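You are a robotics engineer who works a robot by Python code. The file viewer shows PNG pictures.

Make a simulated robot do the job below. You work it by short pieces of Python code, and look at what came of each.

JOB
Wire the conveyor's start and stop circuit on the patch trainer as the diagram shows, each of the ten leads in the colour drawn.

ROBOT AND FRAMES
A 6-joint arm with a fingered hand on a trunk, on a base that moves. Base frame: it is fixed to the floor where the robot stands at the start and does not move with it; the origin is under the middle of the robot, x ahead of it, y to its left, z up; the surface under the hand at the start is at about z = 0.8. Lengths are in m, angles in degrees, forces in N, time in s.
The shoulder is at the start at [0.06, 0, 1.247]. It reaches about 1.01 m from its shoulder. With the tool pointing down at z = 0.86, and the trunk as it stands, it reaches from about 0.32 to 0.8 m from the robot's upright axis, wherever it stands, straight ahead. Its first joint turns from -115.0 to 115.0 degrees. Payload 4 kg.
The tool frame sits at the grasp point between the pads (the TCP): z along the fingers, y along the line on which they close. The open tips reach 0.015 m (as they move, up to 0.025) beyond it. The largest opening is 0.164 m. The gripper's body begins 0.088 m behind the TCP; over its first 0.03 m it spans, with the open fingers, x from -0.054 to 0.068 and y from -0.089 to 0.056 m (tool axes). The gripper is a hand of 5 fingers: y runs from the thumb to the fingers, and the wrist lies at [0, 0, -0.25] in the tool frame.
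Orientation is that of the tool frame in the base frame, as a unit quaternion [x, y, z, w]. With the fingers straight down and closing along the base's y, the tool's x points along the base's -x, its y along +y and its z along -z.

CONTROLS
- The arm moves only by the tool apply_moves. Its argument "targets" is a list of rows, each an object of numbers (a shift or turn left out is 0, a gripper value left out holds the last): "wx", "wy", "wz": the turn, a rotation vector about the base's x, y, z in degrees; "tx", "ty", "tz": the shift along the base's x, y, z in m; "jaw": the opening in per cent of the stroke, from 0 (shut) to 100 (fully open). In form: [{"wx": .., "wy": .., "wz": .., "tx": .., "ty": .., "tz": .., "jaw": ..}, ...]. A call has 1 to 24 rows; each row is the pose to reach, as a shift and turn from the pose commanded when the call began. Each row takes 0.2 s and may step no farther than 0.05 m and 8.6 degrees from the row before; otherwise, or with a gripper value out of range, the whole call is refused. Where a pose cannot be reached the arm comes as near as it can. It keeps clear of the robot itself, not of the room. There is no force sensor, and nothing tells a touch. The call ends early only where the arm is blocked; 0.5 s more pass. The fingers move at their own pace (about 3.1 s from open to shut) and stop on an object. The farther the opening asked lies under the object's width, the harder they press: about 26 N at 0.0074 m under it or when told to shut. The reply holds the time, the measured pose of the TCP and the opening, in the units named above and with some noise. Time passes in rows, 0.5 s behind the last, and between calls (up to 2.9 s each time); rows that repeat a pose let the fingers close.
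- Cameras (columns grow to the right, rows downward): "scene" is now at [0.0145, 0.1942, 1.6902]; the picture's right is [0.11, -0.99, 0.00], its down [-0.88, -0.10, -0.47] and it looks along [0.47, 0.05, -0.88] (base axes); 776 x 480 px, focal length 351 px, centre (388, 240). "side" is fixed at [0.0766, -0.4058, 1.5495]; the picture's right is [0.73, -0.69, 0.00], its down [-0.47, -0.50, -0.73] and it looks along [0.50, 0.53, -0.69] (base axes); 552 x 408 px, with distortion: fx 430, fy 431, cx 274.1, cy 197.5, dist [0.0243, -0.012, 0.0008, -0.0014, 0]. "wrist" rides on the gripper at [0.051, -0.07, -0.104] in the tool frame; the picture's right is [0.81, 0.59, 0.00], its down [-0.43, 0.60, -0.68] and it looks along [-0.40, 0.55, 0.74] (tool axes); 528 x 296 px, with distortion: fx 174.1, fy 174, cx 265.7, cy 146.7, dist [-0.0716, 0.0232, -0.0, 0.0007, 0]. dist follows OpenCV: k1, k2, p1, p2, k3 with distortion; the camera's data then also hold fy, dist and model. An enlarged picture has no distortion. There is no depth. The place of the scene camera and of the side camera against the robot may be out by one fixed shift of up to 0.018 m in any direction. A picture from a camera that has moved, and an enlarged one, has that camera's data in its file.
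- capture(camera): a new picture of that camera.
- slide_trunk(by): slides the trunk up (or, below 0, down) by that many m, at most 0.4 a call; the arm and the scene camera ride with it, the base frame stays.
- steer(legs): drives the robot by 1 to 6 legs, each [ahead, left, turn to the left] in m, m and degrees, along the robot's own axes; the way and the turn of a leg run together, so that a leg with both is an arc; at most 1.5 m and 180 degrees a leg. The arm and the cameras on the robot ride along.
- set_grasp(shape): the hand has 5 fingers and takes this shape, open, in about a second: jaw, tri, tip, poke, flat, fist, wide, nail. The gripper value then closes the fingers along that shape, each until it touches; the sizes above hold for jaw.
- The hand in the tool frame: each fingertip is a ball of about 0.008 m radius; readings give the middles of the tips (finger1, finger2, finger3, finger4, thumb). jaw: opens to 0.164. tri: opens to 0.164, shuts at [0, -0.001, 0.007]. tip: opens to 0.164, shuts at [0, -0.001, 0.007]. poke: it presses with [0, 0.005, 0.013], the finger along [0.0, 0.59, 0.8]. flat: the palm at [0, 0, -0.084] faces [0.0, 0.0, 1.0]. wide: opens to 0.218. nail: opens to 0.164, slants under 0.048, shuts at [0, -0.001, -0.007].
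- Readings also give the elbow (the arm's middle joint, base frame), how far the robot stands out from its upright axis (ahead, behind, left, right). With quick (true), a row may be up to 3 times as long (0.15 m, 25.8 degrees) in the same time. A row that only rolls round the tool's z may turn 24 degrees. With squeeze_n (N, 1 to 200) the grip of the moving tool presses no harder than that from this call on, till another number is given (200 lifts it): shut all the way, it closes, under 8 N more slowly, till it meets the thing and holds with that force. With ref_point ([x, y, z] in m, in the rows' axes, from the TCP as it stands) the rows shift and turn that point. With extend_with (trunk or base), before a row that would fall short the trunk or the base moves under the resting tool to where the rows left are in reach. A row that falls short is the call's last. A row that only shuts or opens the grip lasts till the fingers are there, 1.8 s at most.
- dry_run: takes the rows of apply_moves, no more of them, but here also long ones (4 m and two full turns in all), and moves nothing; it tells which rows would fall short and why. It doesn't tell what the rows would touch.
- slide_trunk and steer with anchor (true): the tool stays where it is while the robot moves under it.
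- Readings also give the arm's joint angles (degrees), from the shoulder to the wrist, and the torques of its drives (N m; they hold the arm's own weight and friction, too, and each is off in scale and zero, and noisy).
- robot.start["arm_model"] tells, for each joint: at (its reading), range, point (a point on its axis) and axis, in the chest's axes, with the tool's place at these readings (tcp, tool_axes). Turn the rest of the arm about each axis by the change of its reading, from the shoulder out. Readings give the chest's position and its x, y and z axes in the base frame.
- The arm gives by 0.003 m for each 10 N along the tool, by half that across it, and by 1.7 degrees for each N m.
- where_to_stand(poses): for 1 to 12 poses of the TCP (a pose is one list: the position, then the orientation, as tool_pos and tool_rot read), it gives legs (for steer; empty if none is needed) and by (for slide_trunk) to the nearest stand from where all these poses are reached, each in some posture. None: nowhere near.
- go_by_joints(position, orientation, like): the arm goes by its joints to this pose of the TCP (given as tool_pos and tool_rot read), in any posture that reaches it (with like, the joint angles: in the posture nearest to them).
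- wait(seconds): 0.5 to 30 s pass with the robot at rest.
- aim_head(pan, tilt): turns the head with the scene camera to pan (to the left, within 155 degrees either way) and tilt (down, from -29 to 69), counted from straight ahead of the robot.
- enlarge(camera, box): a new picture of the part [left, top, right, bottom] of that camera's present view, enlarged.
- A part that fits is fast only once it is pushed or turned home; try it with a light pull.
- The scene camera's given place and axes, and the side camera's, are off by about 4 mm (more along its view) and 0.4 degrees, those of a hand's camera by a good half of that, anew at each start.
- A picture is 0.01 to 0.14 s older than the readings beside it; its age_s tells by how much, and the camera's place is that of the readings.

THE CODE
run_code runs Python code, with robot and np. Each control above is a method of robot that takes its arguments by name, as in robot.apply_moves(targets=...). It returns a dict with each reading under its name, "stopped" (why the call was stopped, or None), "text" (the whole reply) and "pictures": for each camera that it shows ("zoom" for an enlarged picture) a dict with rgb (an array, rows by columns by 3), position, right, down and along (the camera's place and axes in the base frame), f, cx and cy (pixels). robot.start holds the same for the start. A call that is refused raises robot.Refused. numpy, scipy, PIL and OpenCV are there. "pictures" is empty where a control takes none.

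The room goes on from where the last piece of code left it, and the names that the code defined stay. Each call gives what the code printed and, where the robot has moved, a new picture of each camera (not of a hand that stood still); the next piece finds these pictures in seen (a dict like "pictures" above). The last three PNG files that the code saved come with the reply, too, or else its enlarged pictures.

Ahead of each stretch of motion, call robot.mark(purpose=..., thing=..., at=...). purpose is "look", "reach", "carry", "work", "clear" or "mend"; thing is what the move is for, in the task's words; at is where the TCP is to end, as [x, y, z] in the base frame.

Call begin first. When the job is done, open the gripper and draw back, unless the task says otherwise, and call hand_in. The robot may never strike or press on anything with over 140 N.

Request:
begin()

```text
The code runs in /workdir/runs/start0.
clock: 0.0
tool_pos: [0.4633, -0.1326, 1.1266]
tool_rot: [0.0, 1.0, 0.0, -0.001]
gripper_width: 0.164
shape: jaw
fingertips: [[0.0853, -0.0273, 0.0067], [0.0531, 0.0724, 0.007], [-0.0527, 0.072, 0.0074], [-0.0848, -0.0274, 0.0076], [0.0, -0.0896, 0.0077]]
joint angles: [18.1, 6.6, 0.0, 120.8, 0.0, 52.6, -108.1]
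joint torques: [0.32, -16.71, -1.29, -10.91, -0.06, 0.01, -0.04]
elbow: [0.1363, -0.0264, 1.5928]
trunk travel left (down, up): [-0.775, 0.215]
robot x, y, heading: [-0.001, -0.0032, -0.1]
stands out: [0.561, 0.308, 0.308, 0.308]
chest position: [0.0015, 0.0005, 1.2466]
chest axes: [[1.0, 0.0, -0.0009], [0.0, 1.0, -0.0005], [0.0009, 0.0005, 1.0]]
head pan, tilt: [6.2, 62.0]
at 0 s; pictures: scene, wrist, side
```

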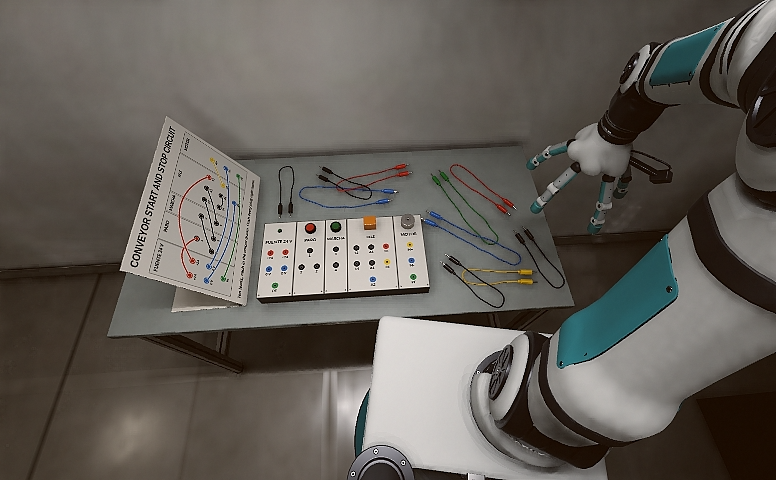

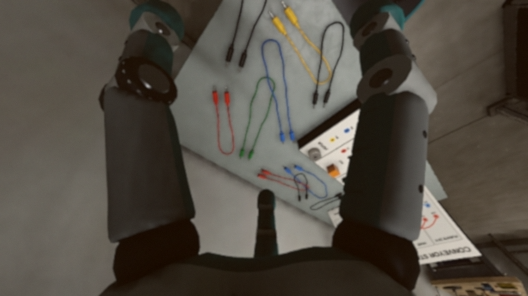

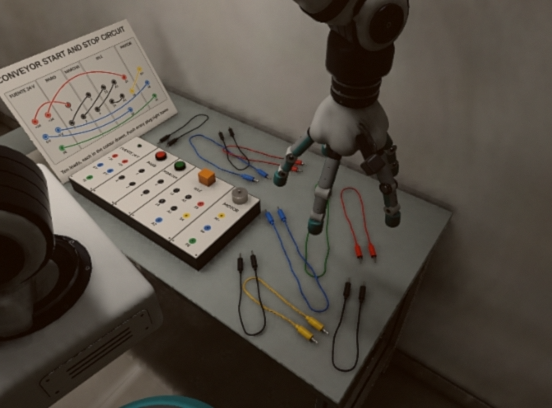

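```python
import numpy as np, json
from PIL import Image
print(robot.start.keys())
print(robot.start.get('arm_model'))
for k,v in robot.start['pictures'].items():
    print(k,{a:b for a,b in v.items() if a!='rgb'})
def save(p,name,scale=1):
    im=Image.fromarray(np.asarray(p['rgb']).astype(np.uint8))
    if scale!=1: im=im.resize((int(im.width*scale),int(im.height*scale)),Image.LANCZOS)
    im.save(name)
r=robot.enlarge(camera='side',box=[0,10,190,190]); print(r['text']); z1=r['pictures']['zoom']; save(z1,'a.png')
r=robot.enlarge(camera='scene',box=[110,110,270,320]); z2=r['pictures']['zoom']; save(z2,'b.png')
r=robot.enlarge(camera='scene',box=[250,200,440,310]); z3=r['pictures']['zoom']; save(z3,'c.png')
print({a:b for a,b in z3.items() if a!='rgb'}, z3['rgb'].shape)
```

```text
dict_keys(['stopped', 'text', 'clock', 'tool_pos', 'tool_rot', 'gripper_width', 'shape', 'fingertips', 'joint angles', 'joint torques', 'elbow', 'trunk travel left (down, up)', 'robot x, y, heading', 'stands out', 'chest position', 'chest axes', 'head pan, tilt', 'pictures', 'arm_model'])
{'at': [18.1, 6.64, 0.0, 120.76, -0.01, 52.59, -108.1], 'range': [[-112.0, 112.0], [-18.0, 155.0], [0.0, 0.0], [2.0, 147.0], [-164.0, 164.0], [-81.0, 81.0], [-172.0, 172.0]], 'point': [[0.059, -0.0005, -0.0996], [0.0589, -0.0006, 0.0004], [0.0704, -0.0044, 0.1055], [0.1342, -0.0254, 0.3463], [0.2544, -0.0647, 0.2988], [0.4621, -0.1325, 0.1319], [0.4621, -0.1324, 0.0619]], 'axis': [[0.0009, 0.0005, -1.0], [0.3107, 0.9505, 0.0007], [0.0, 0.0, 0.0], [0.3107, 0.9505, 0.0007], [0.7556, -0.2465, -0.6069], [0.3106, 0.9505, 0.0006], [0.0009, 0.0003, -1.0]], 'slides': [False, False, False, False, False, False, False], 'tcp': [0.4623, -0.1324, -0.1181], 'tool_axes': [[-1.0, 0.0, -0.0009], [0.0, 1.0, 0.0003], [0.0009,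 0.0003, -1.0]]}
scene {'position': array([0.0145, 0.1942, 1.6902]), 'right': array([ 1.081e-01, -9.941e-01,  4.000e-04]), 'down': array([-0.8779, -0.0956, -0.4693]), 'along': array([ 0.4666,  0.0504, -0.8831]), 'f': 351.1, 'cx': 388.0, 'cy': 240.0, 'age_s': 0.079}
wrist {'position': array([ 0.4126, -0.2022,  1.2294]), 'right': array([-0.8088,  0.588 ,  0.0016]), 'down': array([0.4346, 0.5958, 0.6755]), 'along': array([ 0.3962,  0.547 , -0.7374]), 'f': 174.1, 'cx': 265.7, 'cy': 146.7, 'fy': 174.0, 'dist': array([-0.0716,  0.0232, -0.    ,  0.0007,  0.    ]), 'model': 'radial', 'age_s': 0.076}
side {'position': array([ 0.0766, -0.4058,  1.5495]), 'right': array([ 0.7275, -0.6861,  0.    ]), 'down': array([-0.4709, -0.4994, -0.7272]), 'along': array([ 0.4989,  0.5291, -0.6864]), 'f': 430.0, 'cx': 274.1, 'cy': 197.5, 'fy': 431.0, 'dist': array([ 0.0243, -0.012 ,  0.0008, -0.0014,  0.    ]), 'model': 'radial', 'age_s': 0.097}
2.30 times; it has an f, cx and cy of its own
{'position': array([0.0145, 0.1942, 1.6902]), 'right': array([ 1.081e-01, -9.941e-01,  4.000e-04]), 'down': array([-0.8779, -0.0956, -0.4693]), 'along': array([ 0.4666,  0.0504, -0.8831]), 'f': 1433.9, 'cx': 563.6, 'cy': 178.7, 'age_s': 0.079} (480, 776, 3)
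at 0 s; pictures: a.png, b.png, c.png
```

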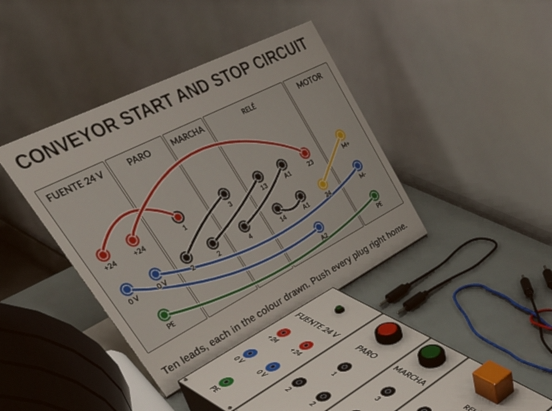

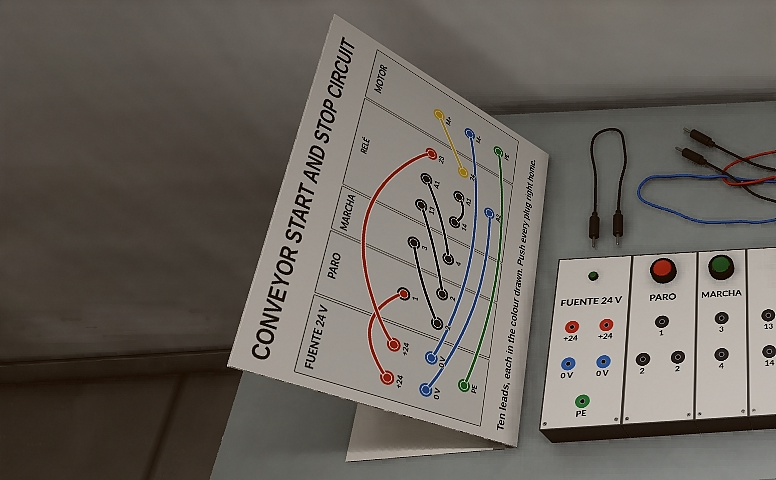

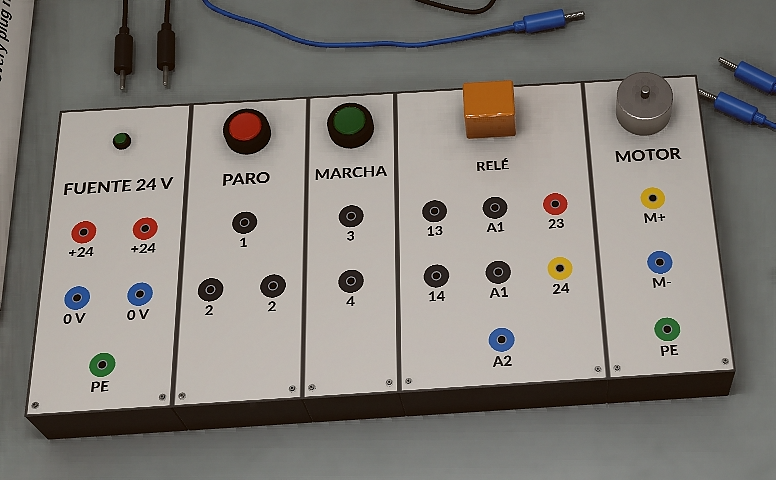

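```python
r=robot.enlarge(camera='side',box=[25,55,165,160]); z=r['pictures']['zoom']; save(z,'a.png',2)
r=robot.enlarge(camera='scene',box=[265,145,425,235]); zA=r['pictures']['zoom']; save(zA,'b.png',1.5)
r=robot.enlarge(camera='scene',box=[405,150,585,320]); zB=r['pictures']['zoom']; save(zB,'c.png',1.5)
```

```text
at 0 s; pictures: a.png, b.png, c.png
```

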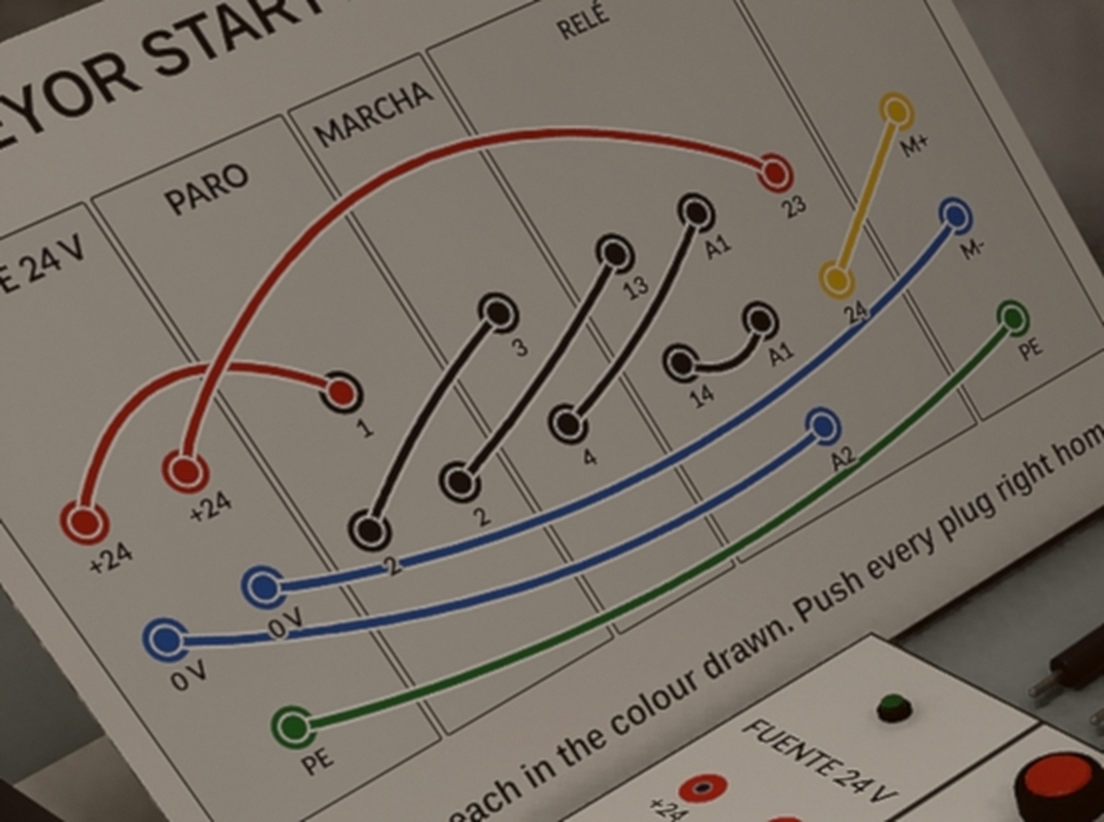

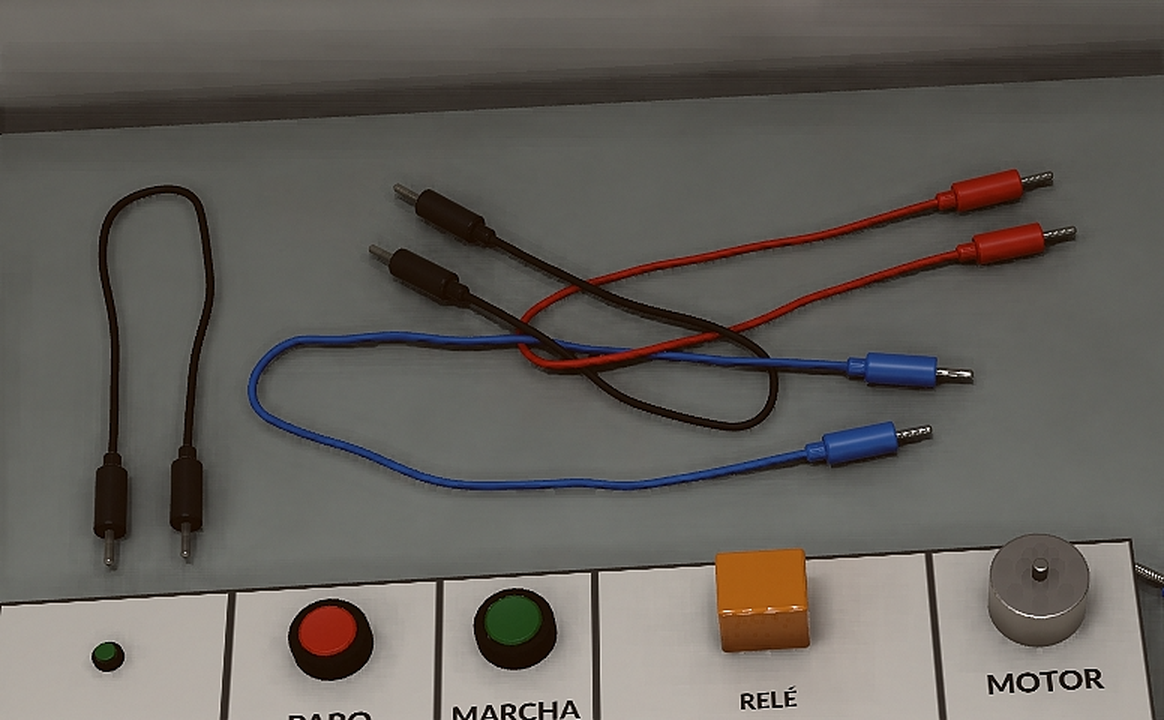

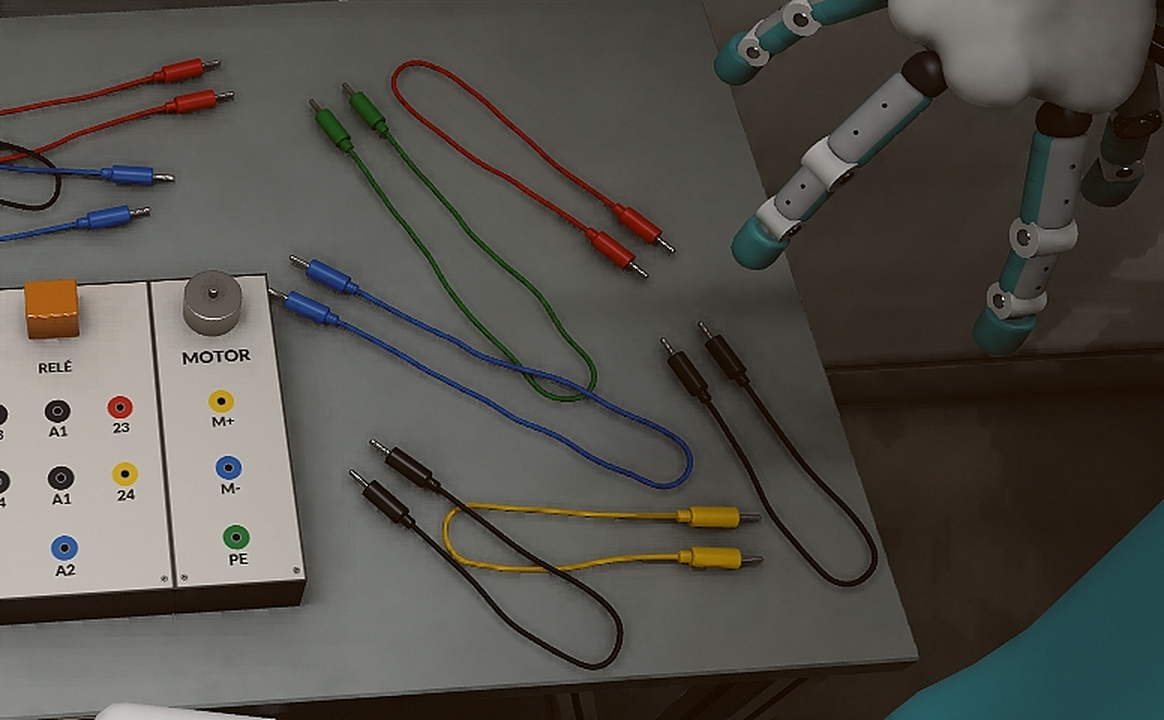

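```python
import cv2, pickle
from scipy.spatial.transform import Rotation as Rot
from scipy.optimize import least_squares
np.set_printoptions(precision=4,suppress=True,linewidth=160)
def Z(cam,box):
    return robot.enlarge(camera=cam,box=[float(b) for b in box])['pictures']['zoom']
def camR(p):
    R=np.array([p['right'],p['down'],p['along']],float)
    u,s,vt=np.linalg.svd(R); return u@vt
def proj(p,X):
    X=np.atleast_2d(X); c=(X-np.array(p['position']))@camR(p).T
    x=c[:,0]/c[:,2]; y=c[:,1]/c[:,2]
    if 'dist' in p and p.get('dist') is not None:
        k1,k2,p1,p2,k3=p['dist']; r2=x*x+y*y; d=1+k1*r2+k2*r2*r2+k3*r2**3
        x,y=x*d+2*p1*x*y+p2*(r2+2*x*x), y*d+p1*(r2+2*y*y)+2*p2*x*y
    return np.stack([p['f']*x+p['cx'],p.get('fy',p['f'])*y+p['cy']],1)
def ray(p,uv):
    u,v=uv
    if 'dist' in p and p.get('dist') is not None:
        K=np.array([[p['f'],0,p['cx']],[0,p.get('fy',p['f']),p['cy']],[0,0,1.]])
        x,y=cv2.undistortPoints(np.array([[[u,v]]],float),K,np.array(p['dist'],float))[0,0]
    else: x=(u-p['cx'])/p['f']; y=(v-p['cy'])/p.get('fy',p['f'])
    d=camR(p).T@np.array([x,y,1.]); return np.array(p['position'],float),d/np.linalg.norm(d)
def onz(p,uv,z):
    o,d=ray(p,uv); return o+d*(z-o[2])/d[2]
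def tri(obs):
    A=np.zeros((3,3));b=np.zeros(3)
    for p,uv in obs:
        o,d=ray(p,uv); M=np.eye(3)-np.outer(d,d); A+=M; b+=M@o
    X=np.linalg.solve(A,b)
    return X,[np.linalg.norm(np.cross(X-ray(p,uv)[0],ray(p,uv)[1])) for p,uv in obs]
s1=Z('side',[70,135,170,215]); s2=Z('side',[140,180,250,265])
w1=Z('wrist',[190,0,370,220])
save(s1,'a.png',2); save(s2,'b.png',2); save(w1,'c.png',2)
for p in (s1,s2,w1): print({a:b for a,b in p.items() if a!='rgb'},p['rgb'].shape)
```

```text
{'position': array([ 0.0766, -0.4058,  1.5495]), 'right': array([ 0.7275, -0.6861,  0.    ]), 'down': array([-0.4709, -0.4994, -0.7272]), 'along': array([ 0.4989,  0.5291, -0.6864]), 'f': 2219.4, 'cx': 1067.0, 'cy': 321.0, 'age_s': 0.097} (411, 552, 3)
{'position': array([ 0.0766, -0.4058,  1.5495]), 'right': array([ 0.7275, -0.6861,  0.    ]), 'down': array([-0.4709, -0.4994, -0.7272]), 'along': array([ 0.4989,  0.5291, -0.6864]), 'f': 2084.1, 'cx': 658.0, 'cy': 84.5, 'age_s': 0.097} (411, 552, 3)
{'position': array([ 0.4126, -0.2022,  1.2294]), 'right': array([-0.8088,  0.588 ,  0.0016]), 'down': array([0.4346, 0.5958, 0.6755]), 'along': array([ 0.3962,  0.547 , -0.7374]), 'f': 223.7, 'cx': 244.6, 'cy': 198.7, 'age_s': 0.076} (296, 528, 3)
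at 0 s; pictures: a.png, b.png, c.png
```

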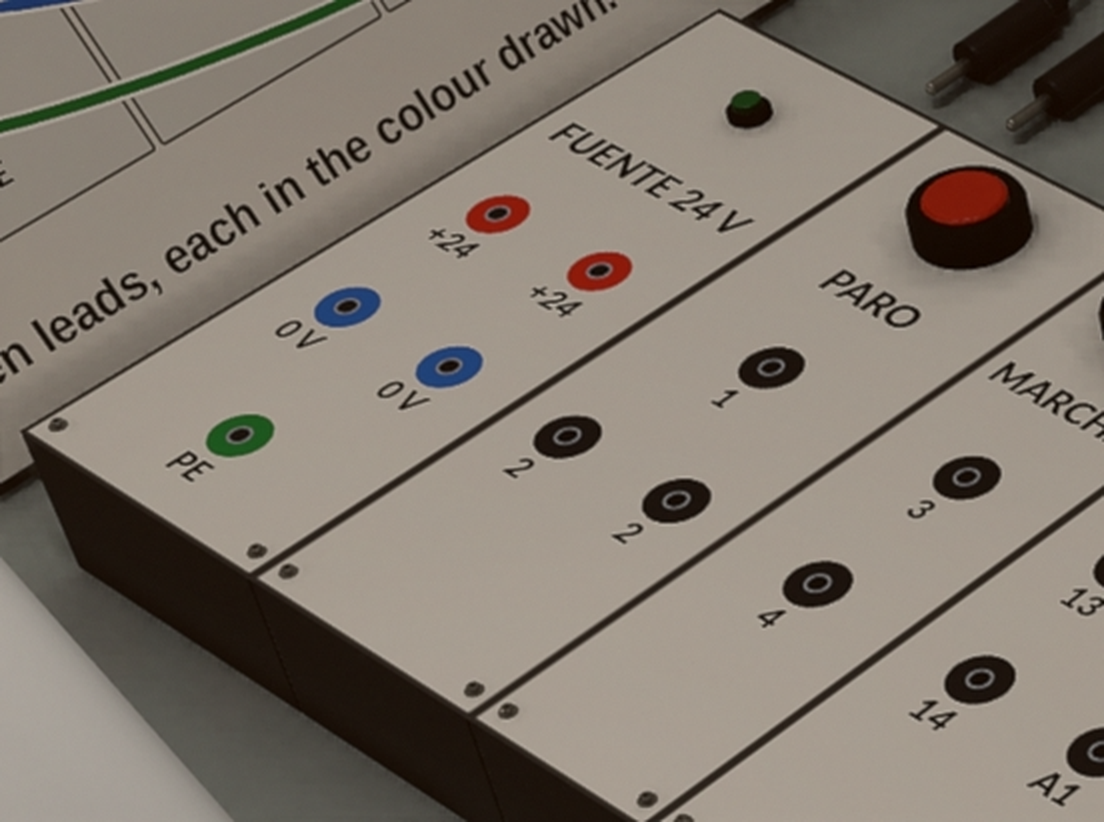

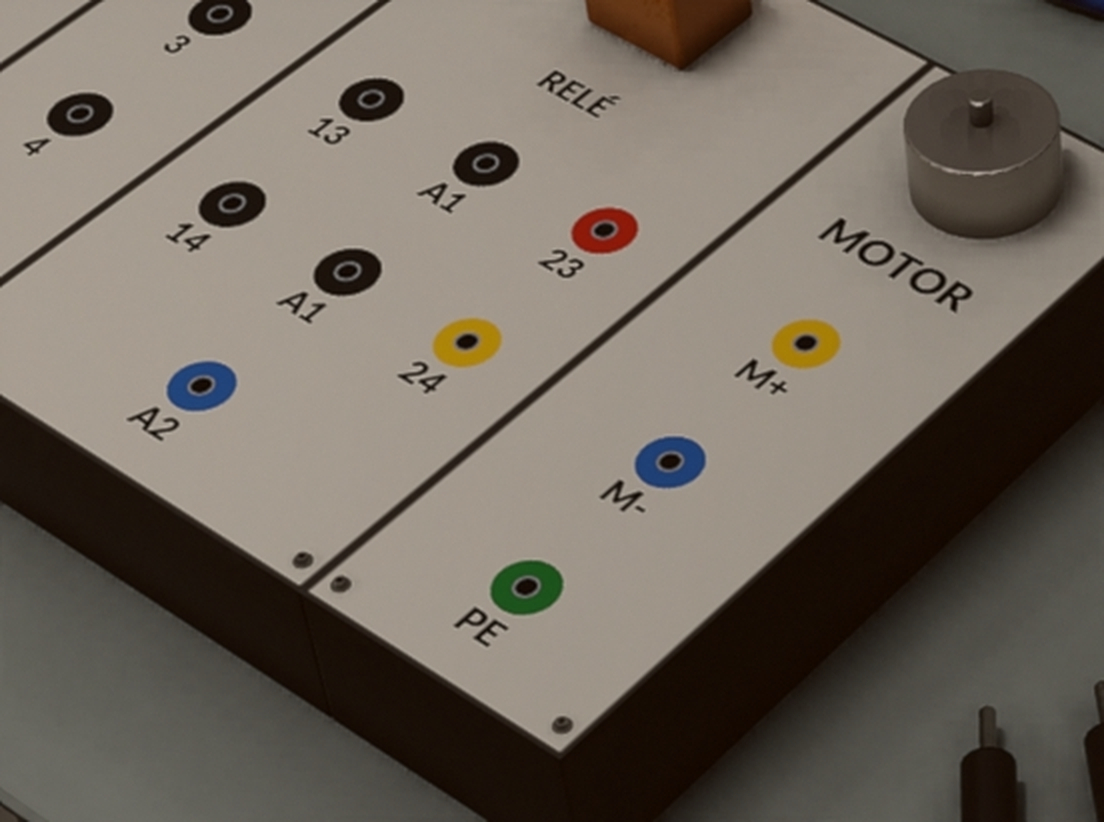

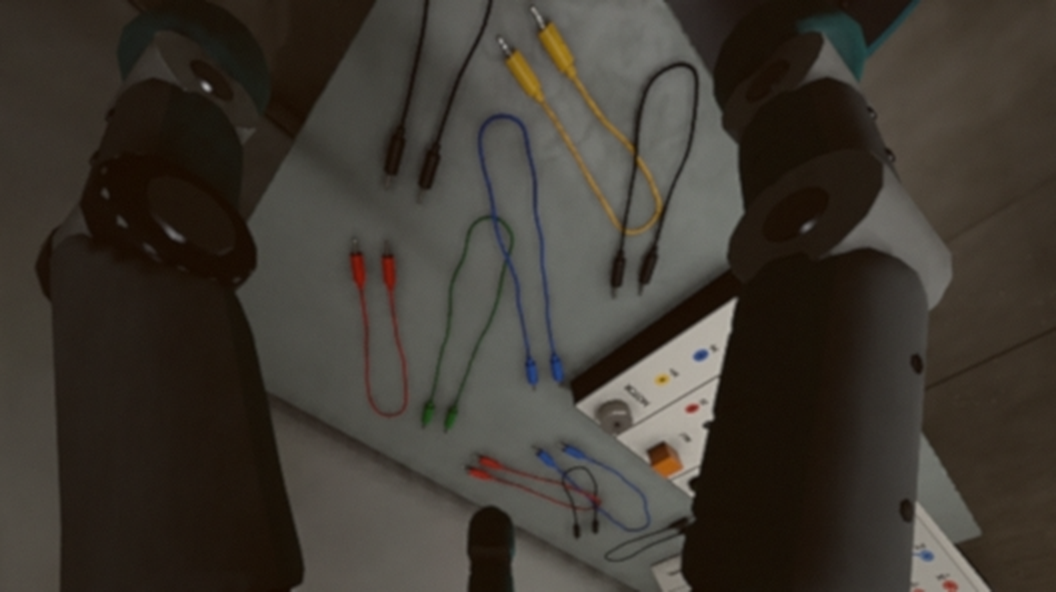

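```python
sc_px={'24L':(83,232),'24R':(145,229),'0L':(77,298),'0R':(140,294),'PEL':(102,365),'1':(244,222),'2L':(210,290),'2R':(273,286),'3':(351,216),'4':(351,281),'13':(434,211),'A1t':(495,208),'23':(555,204),'14':(436,276),'A1b':(498,272),'24':(560,268),'A2':(501,340),'M+':(653,198),'M-':(660,262),'PER':(667,329)}
s1_px={'24L':(498,213),'24R':(599,271),'0L':(347,306),'0R':(449,366),'PEL':(240,435),'1':(771,367),'2L':(567,436),'2R':(677,500),'3':(966,477),'4':(818,583),'14':(980,679)}
s2_px={'13':(371,99),'A1t':(486,163),'23':(604,230),'A1b':(347,271),'24':(467,342),'A2':(201,385),'M+':(805,343),'M-':(670,461),'PER':(526,586)}
def ring_center(p,uv,rad,dbg=False):
    # centroid of the coloured collar against the white panel
    im=np.asarray(p['rgb']).astype(float); u,v=uv; r=int(rad*1.7)
    x0,y0=int(round(u))-r,int(round(v))-r
    pa=im[max(y0,0):y0+2*r+1,max(x0,0):x0+2*r+1]; x0=max(x0,0); y0=max(y0,0)
    bg=np.median(np.concatenate([pa[0],pa[-1],pa[:,0],pa[:,-1]]),0)
    d=np.linalg.norm(pa-bg,axis=2)
    yy,xx=np.mgrid[:pa.shape[0],:pa.shape[1]]; rr=np.hypot(xx+x0-u,yy+y0-v)
    lev=np.median(d[(rr>0.5*rad)&(rr<0.7*rad)])
    m=(d>lev*0.5).astype(np.uint8)
    from scipy import ndimage as ni
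    m=ni.binary_fill_holes(m); k=max(3,int(rad*0.6)|1)
    m=cv2.morphologyEx(m.astype(np.uint8),cv2.MORPH_OPEN,cv2.getStructuringElement(cv2.MORPH_ELLIPSE,(k,k)))
    lab,n=ni.label(m); l=lab[int(round(v))-y0,int(round(u))-x0]
    mm=lab==l
    return np.array([xx[mm].mean()+x0,yy[mm].mean()+y0]),np.sqrt(mm.sum()/np.pi)
OBS={}
for k in sc_px:
    a,ra=ring_center(z3,sc_px[k],12.5)
    ps=s1 if k in s1_px else s2; uv=np.array(s1_px.get(k,s2_px.get(k)))/2-0.25
    b,rb=ring_center(ps,uv,14)
    OBS[k]=[(z3,a),(ps,b)]
    X,e=tri(OBS[k]); print(k,a,b,round(ra,1),round(rb,1),X,np.round(e,4))
```

```text
24L [ 83.4343 231.7864] [248.6733 106.6533] 11.6 12.0 [0.3942 0.5548 0.8358] [0.002 0.002]
24R [144.8427 228.1268] [299.4818 135.1884] 11.6 12.2 [0.4014 0.515  0.8359] [0.0022 0.0022]
0L [ 76.6781 297.5751] [173.0607 153.2652] 12.2 12.5 [0.3476 0.5468 0.8354] [0.0019 0.0019]
0R [139.59   293.6985] [224.1301 183.0699] 12.1 12.8 [0.3548 0.507  0.8355] [0.0021 0.0021]
PEL [101.8642 364.4856] [119.5453 217.3383] 12.4 13.1 [0.3048 0.5189 0.8351] [0.0021 0.0021]
1 [244.0888 222.2243] [385.1689 183.5534] 11.7 12.8 [0.4129 0.4505 0.836 ] [0.0023 0.0023]
2L [210.0433 289.3506] [283.4055 217.9468] 12.1 13.2 [0.3629 0.4623 0.8355] [0.0022 0.0022]
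2R [272.5011 285.5249] [337.6626 249.9965] 12.1 13.5 [0.37   0.4225 0.8357] [0.0023 0.0023]
3 [350.68   215.8447] [483.0286 238.4454] 11.6 13.3 [0.4254 0.381  0.836 ] [0.0025 0.0025]
4 [350.4945 280.7965] [408.3957 291.7406] 12.1 13.9 [0.3789 0.3728 0.8357] [0.0025 0.0025]
13 [434.0659 210.8894] [185.4004  49.453 ] 11.6 13.0 [0.4352 0.3263 0.8362] [0.0027 0.0027]
A1t [494.4218 207.2891] [242.5171  81.6595] 11.6 13.3 [0.4423 0.2866 0.8363] [0.0028 0.0028]
23 [554.7488 203.5652] [301.851  115.0325] 11.5 13.6 [0.4495 0.2468 0.8364] [0.0029 0.0029]
14 [435.9736 275.5352] [489.5 339.5] 12.0 14.5 [0.3887 0.318  0.836 ] [0.0026 0.0026]
A1b [497.7991 271.8188] [173.2587 135.743 ] 12.1 13.9 [0.3958 0.2782 0.8361] [0.0028 0.0028]
24 [559.5605 267.9462] [233.1997 170.8466] 11.9 14.1 [0.403  0.2384 0.8362] [0.0029 0.0029]
A2 [501.2328 339.3222] [100.4343 192.6758] 12.4 14.4 [0.3494 0.27   0.8358] [0.0028 0.0028]
M+ [652.3413 197.7308] [402.5157 171.5345] 11.5 14.3 [0.461  0.1822 0.8366] [0.0031 0.0031]
M- [659.4004 261.9463] [334.7659 230.6869] 11.9 15.0 [0.4146 0.1739 0.8363] [0.0031 0.0031]
PER [666.8347 328.964 ] [262.8727 293.2987] 12.3 15.7 [0.3681 0.1656 0.8361] [0.0031 0.0031]
at 0 s; pictures: none, as the robot has not moved
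```

```python
SOCK0={k:tri(v)[0] for k,v in OBS.items()}
def zoom_at(cam,X,w,h=None,ref=None):
    p=ref or CUR[cam]; uv=proj(p,X)[0]; H,W=np.asarray(p['rgb']).shape[:2]
    if h is None: h=w*H/W
    l=np.clip(uv[0]-w/2,0,W-w); t=np.clip(uv[1]-h/2,0,H-h)
    return Z(cam,[l,t,l+w,t+h])
CUR=dict(robot.start['pictures'])
pA=Z('scene',[415,230,545,310]); pB=Z('side',[225,240,335,345]); pC=Z('side',[255,170,395,310])
save(pA,'a.png',1.5); save(pB,'b.png',2); save(pC,'c.png',2)
```

```text
at 0 s; pictures: a.png, b.png, c.png
```

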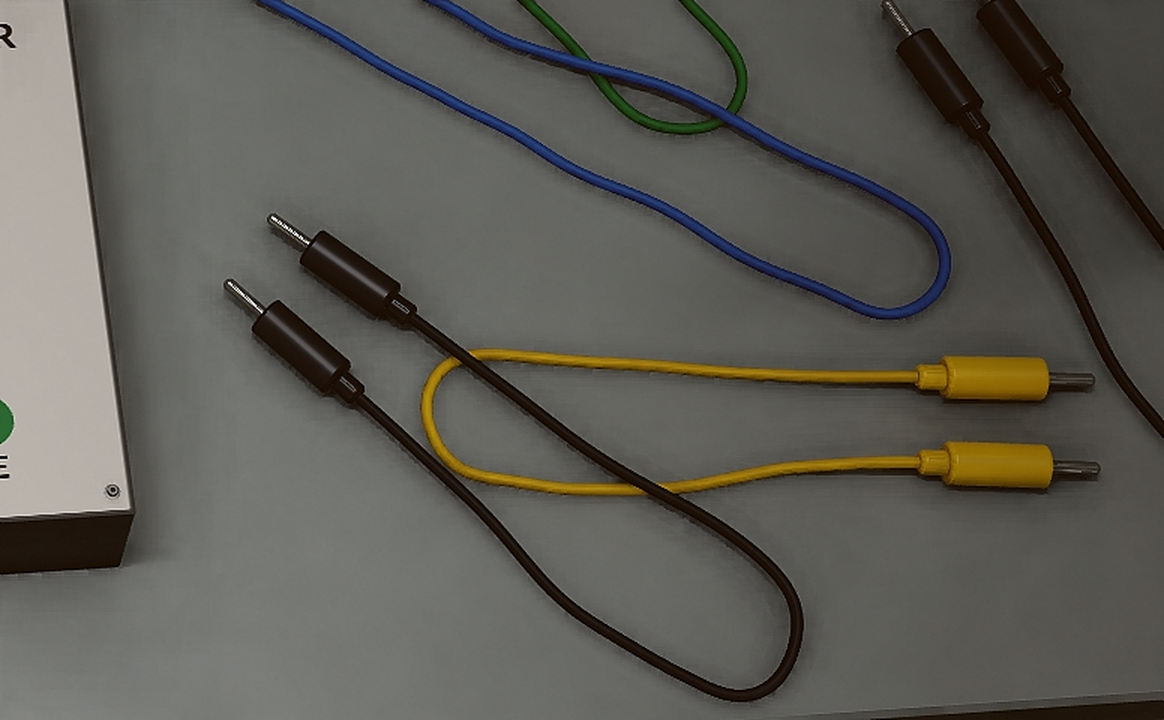

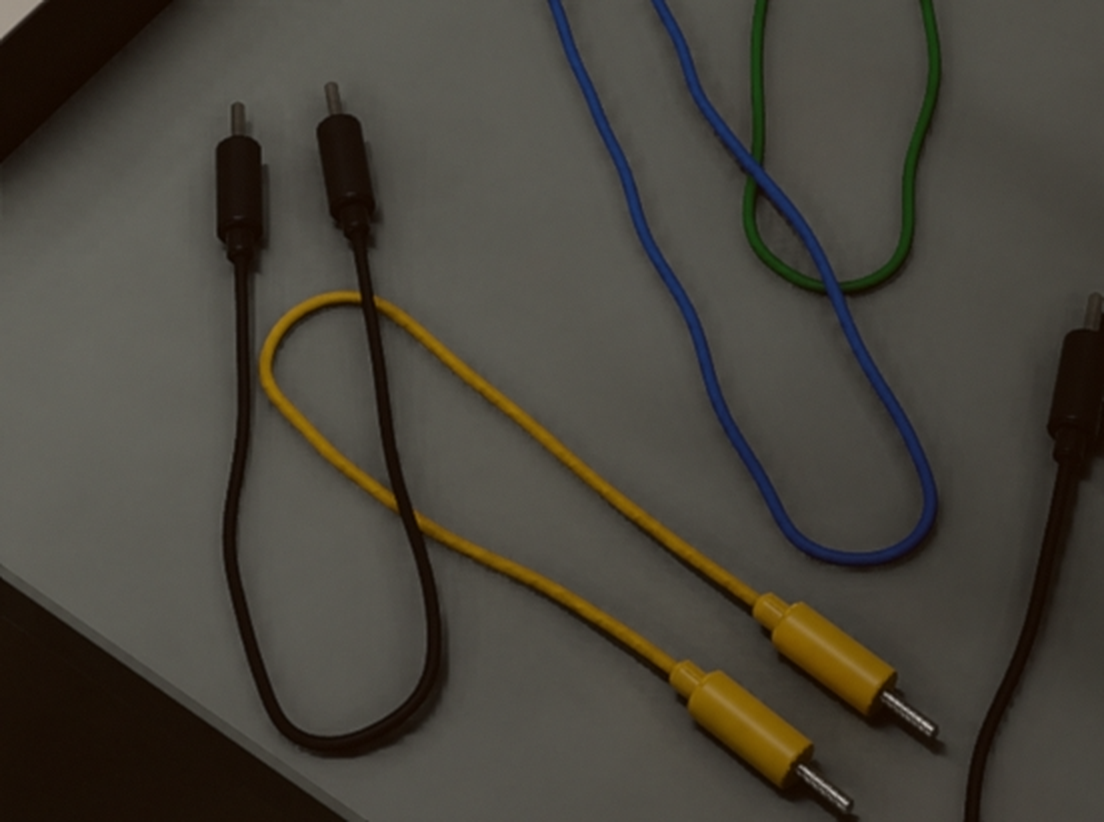

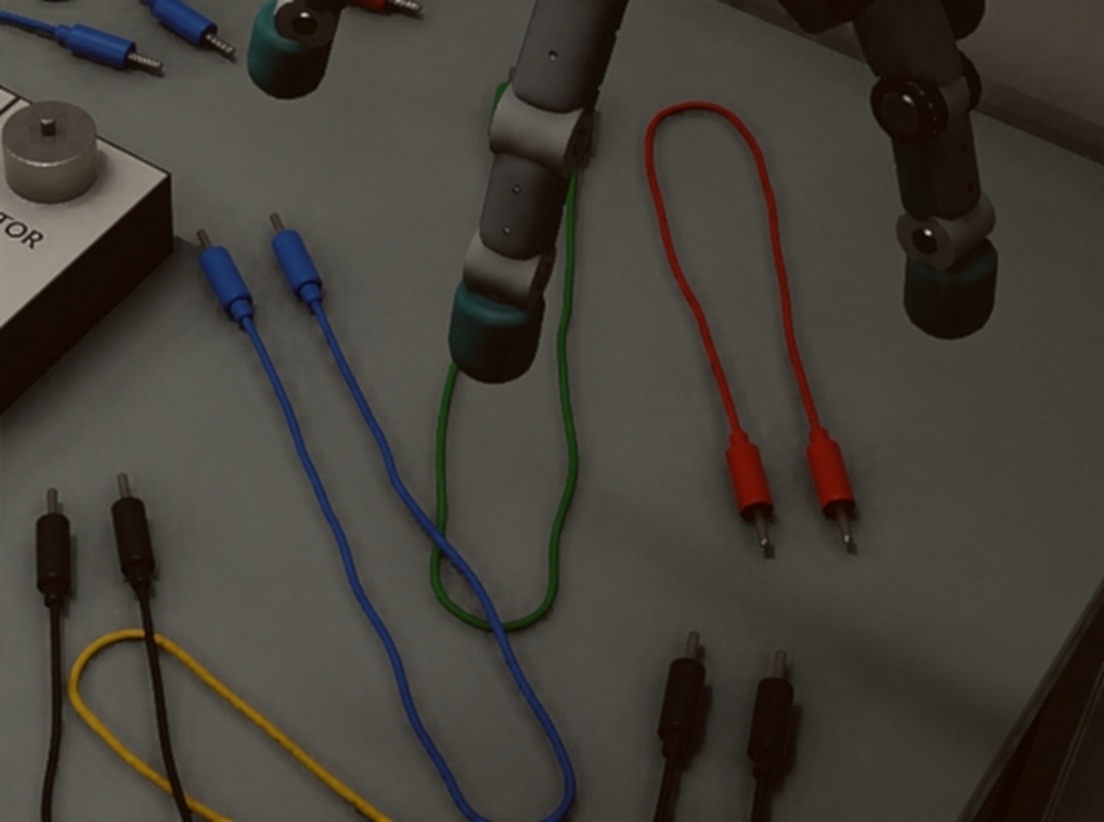

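```python
wA=Z('wrist',[235,0,365,75]); wB=Z('wrist',[255,160,375,228]); wC=Z('wrist',[190,70,310,138])
save(wA,'a.png',2); save(wB,'b.png',2); save(wC,'c.png',2)
```

```text
at 0 s; pictures: a.png, b.png, c.png
```

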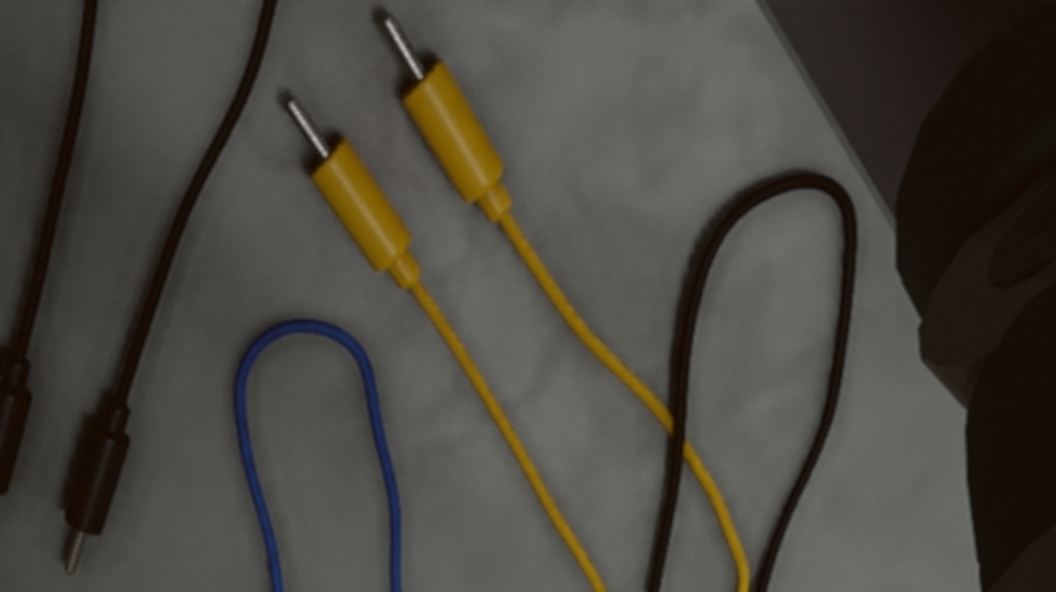

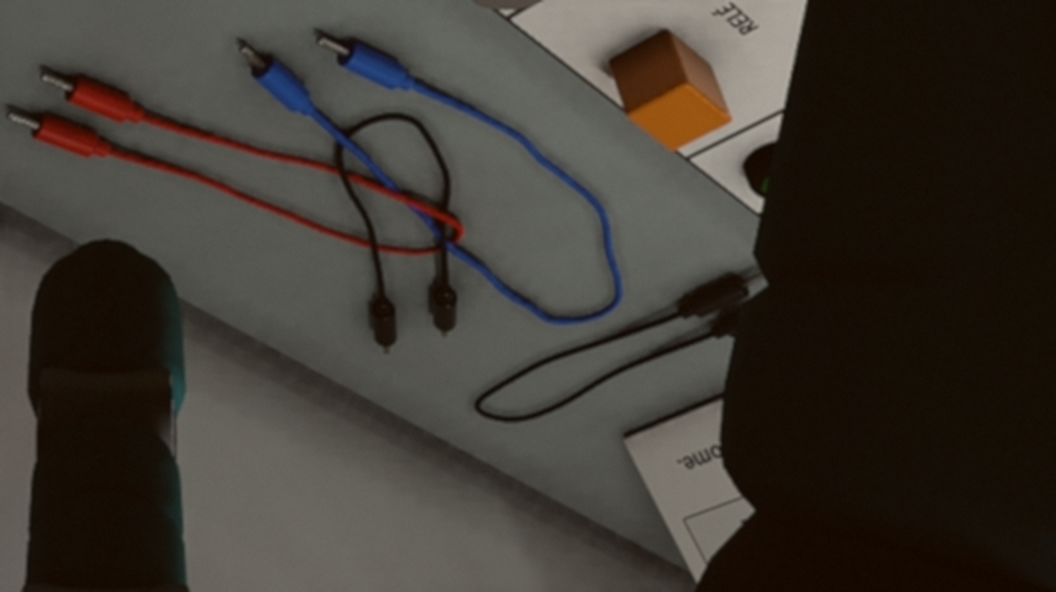

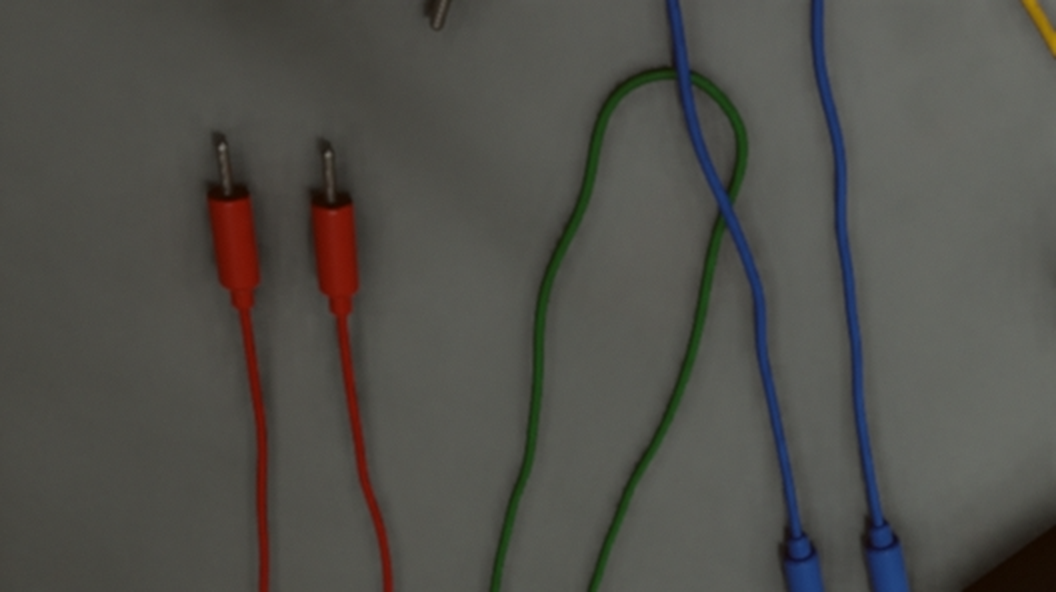

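```python
hA=Z('side',[260,130,420,250]); hB=Z('scene',[510,125,690,245]); hC=Z('wrist',[220,170,320,296])
save(hA,'a.png',2); save(hB,'b.png',1.5); save(hC,'c.png',2)
```

```text
at 0 s; pictures: a.png, b.png, c.png
```

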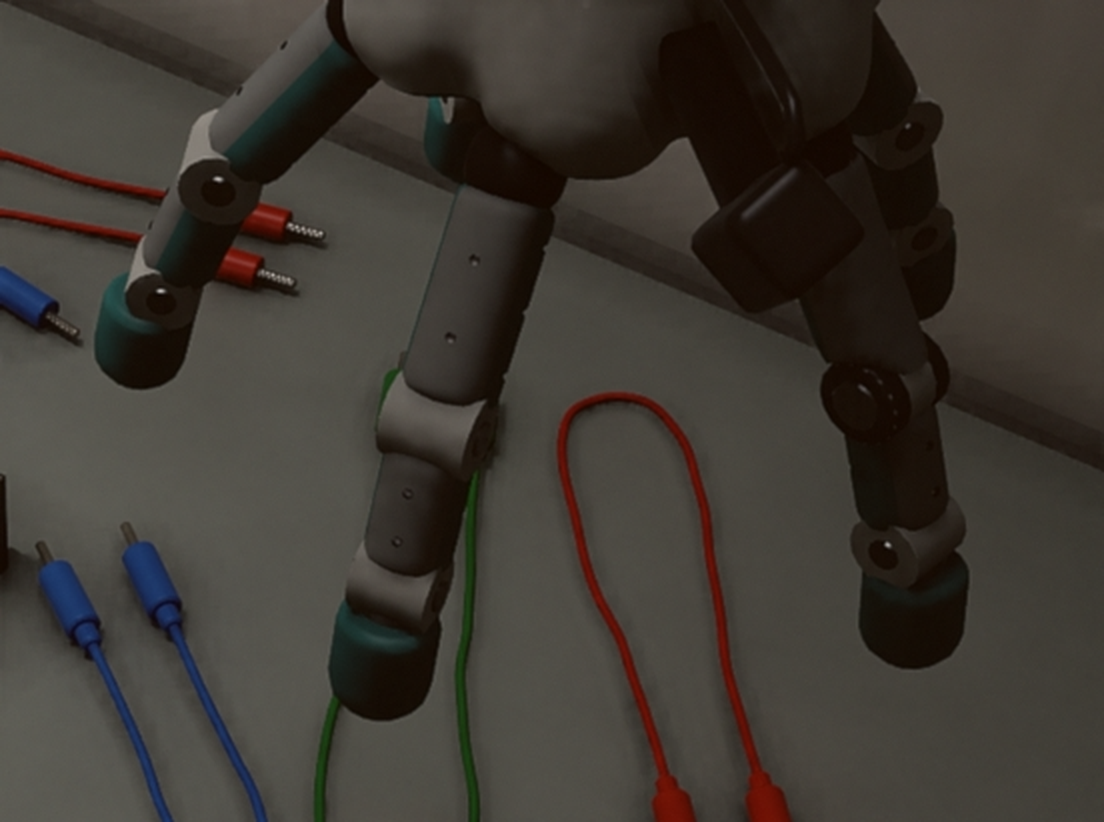

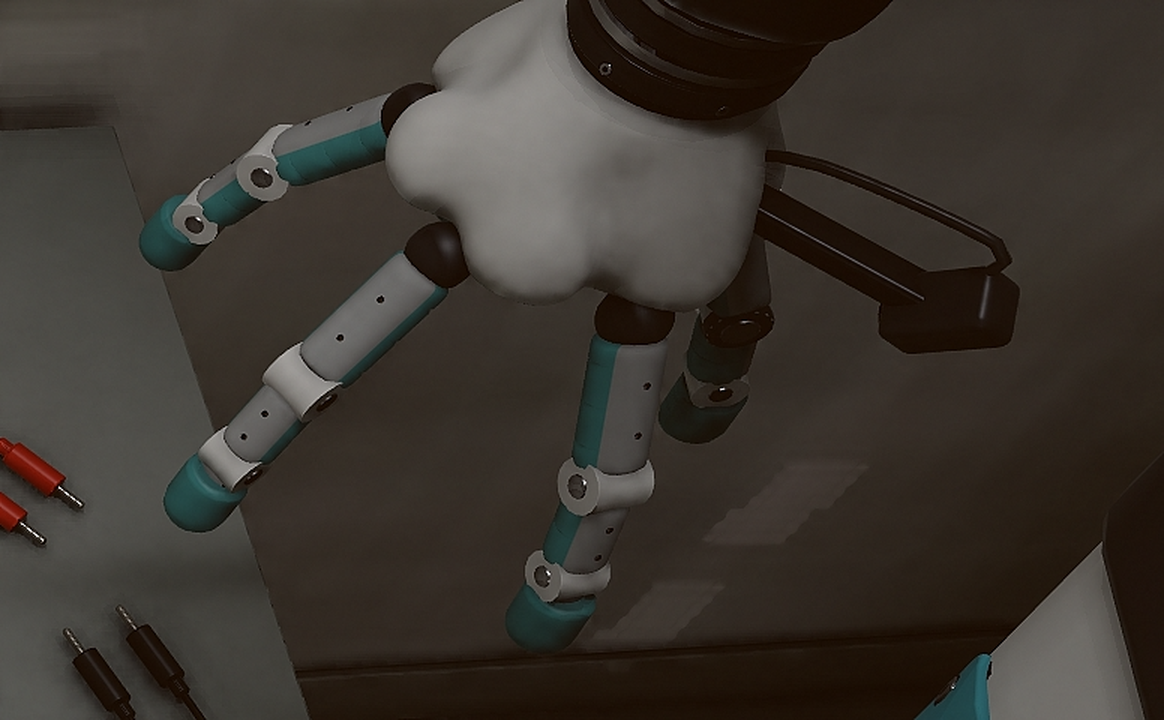

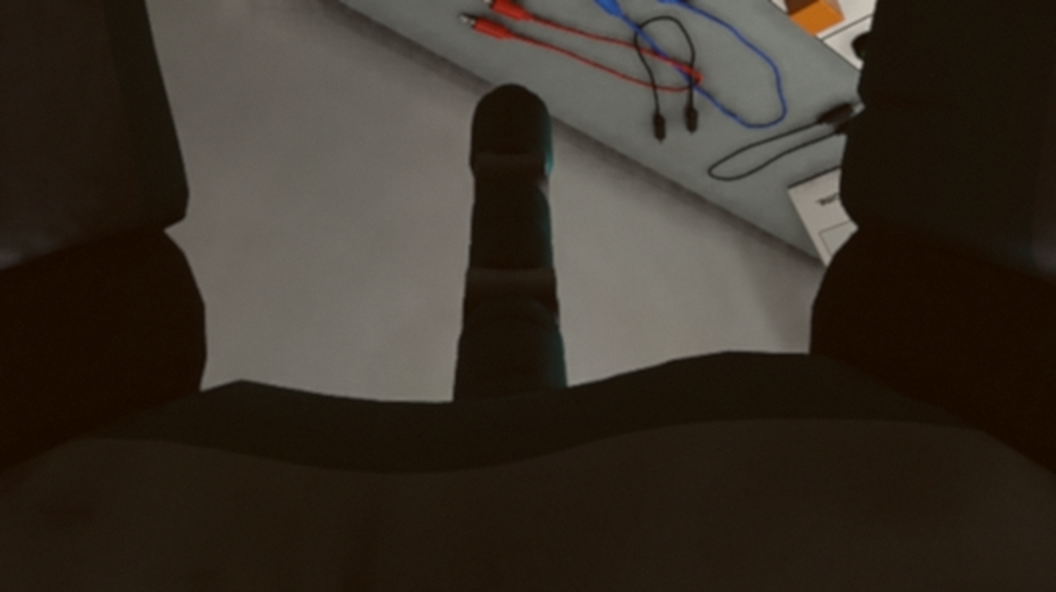

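```python
robot.mark(purpose='reach',thing='plug of a lead',at=[0.4633,-0.1326,1.1266])
r=robot.set_grasp(shape='nail'); print(r['text'])
```

```text
clock: 0.9
tool_pos: [0.4633, -0.1322, 1.1269]
tool_rot: [0.0, 1.0, -0.001, -0.001]
gripper_width: 0.164
shape: nail
fingertips: [[0.1085, -0.035, -0.0073], [0.0531, 0.0724, 0.007], [-0.0527, 0.072, 0.0074], [-0.1088, -0.0349, -0.0069], [0.0, -0.0896, 0.0077]]
joint angles: [18.0, 6.6, 0.0, 120.7, -0.1, 52.7, -108.0]
joint torques: [0.37, -16.69, -1.42, -10.85, -0.01, 0.07, -0.06]
elbow: [0.1346, -0.0248, 1.5926]
trunk travel left (down, up): [-0.775, 0.215]
robot x, y, heading: [-0.001, -0.0032, -0.1]
stands out: [0.587, 0.308, 0.308, 0.308]
chest position: [0.0015, 0.0005, 1.2466]
chest axes: [[1.0, 0.0, -0.0009], [0.0, 1.0, -0.0005], [0.0009, 0.0005, 1.0]]
head pan, tilt: [6.2, 62.0]
at 1 s; pictures: scene, wrist, side
```

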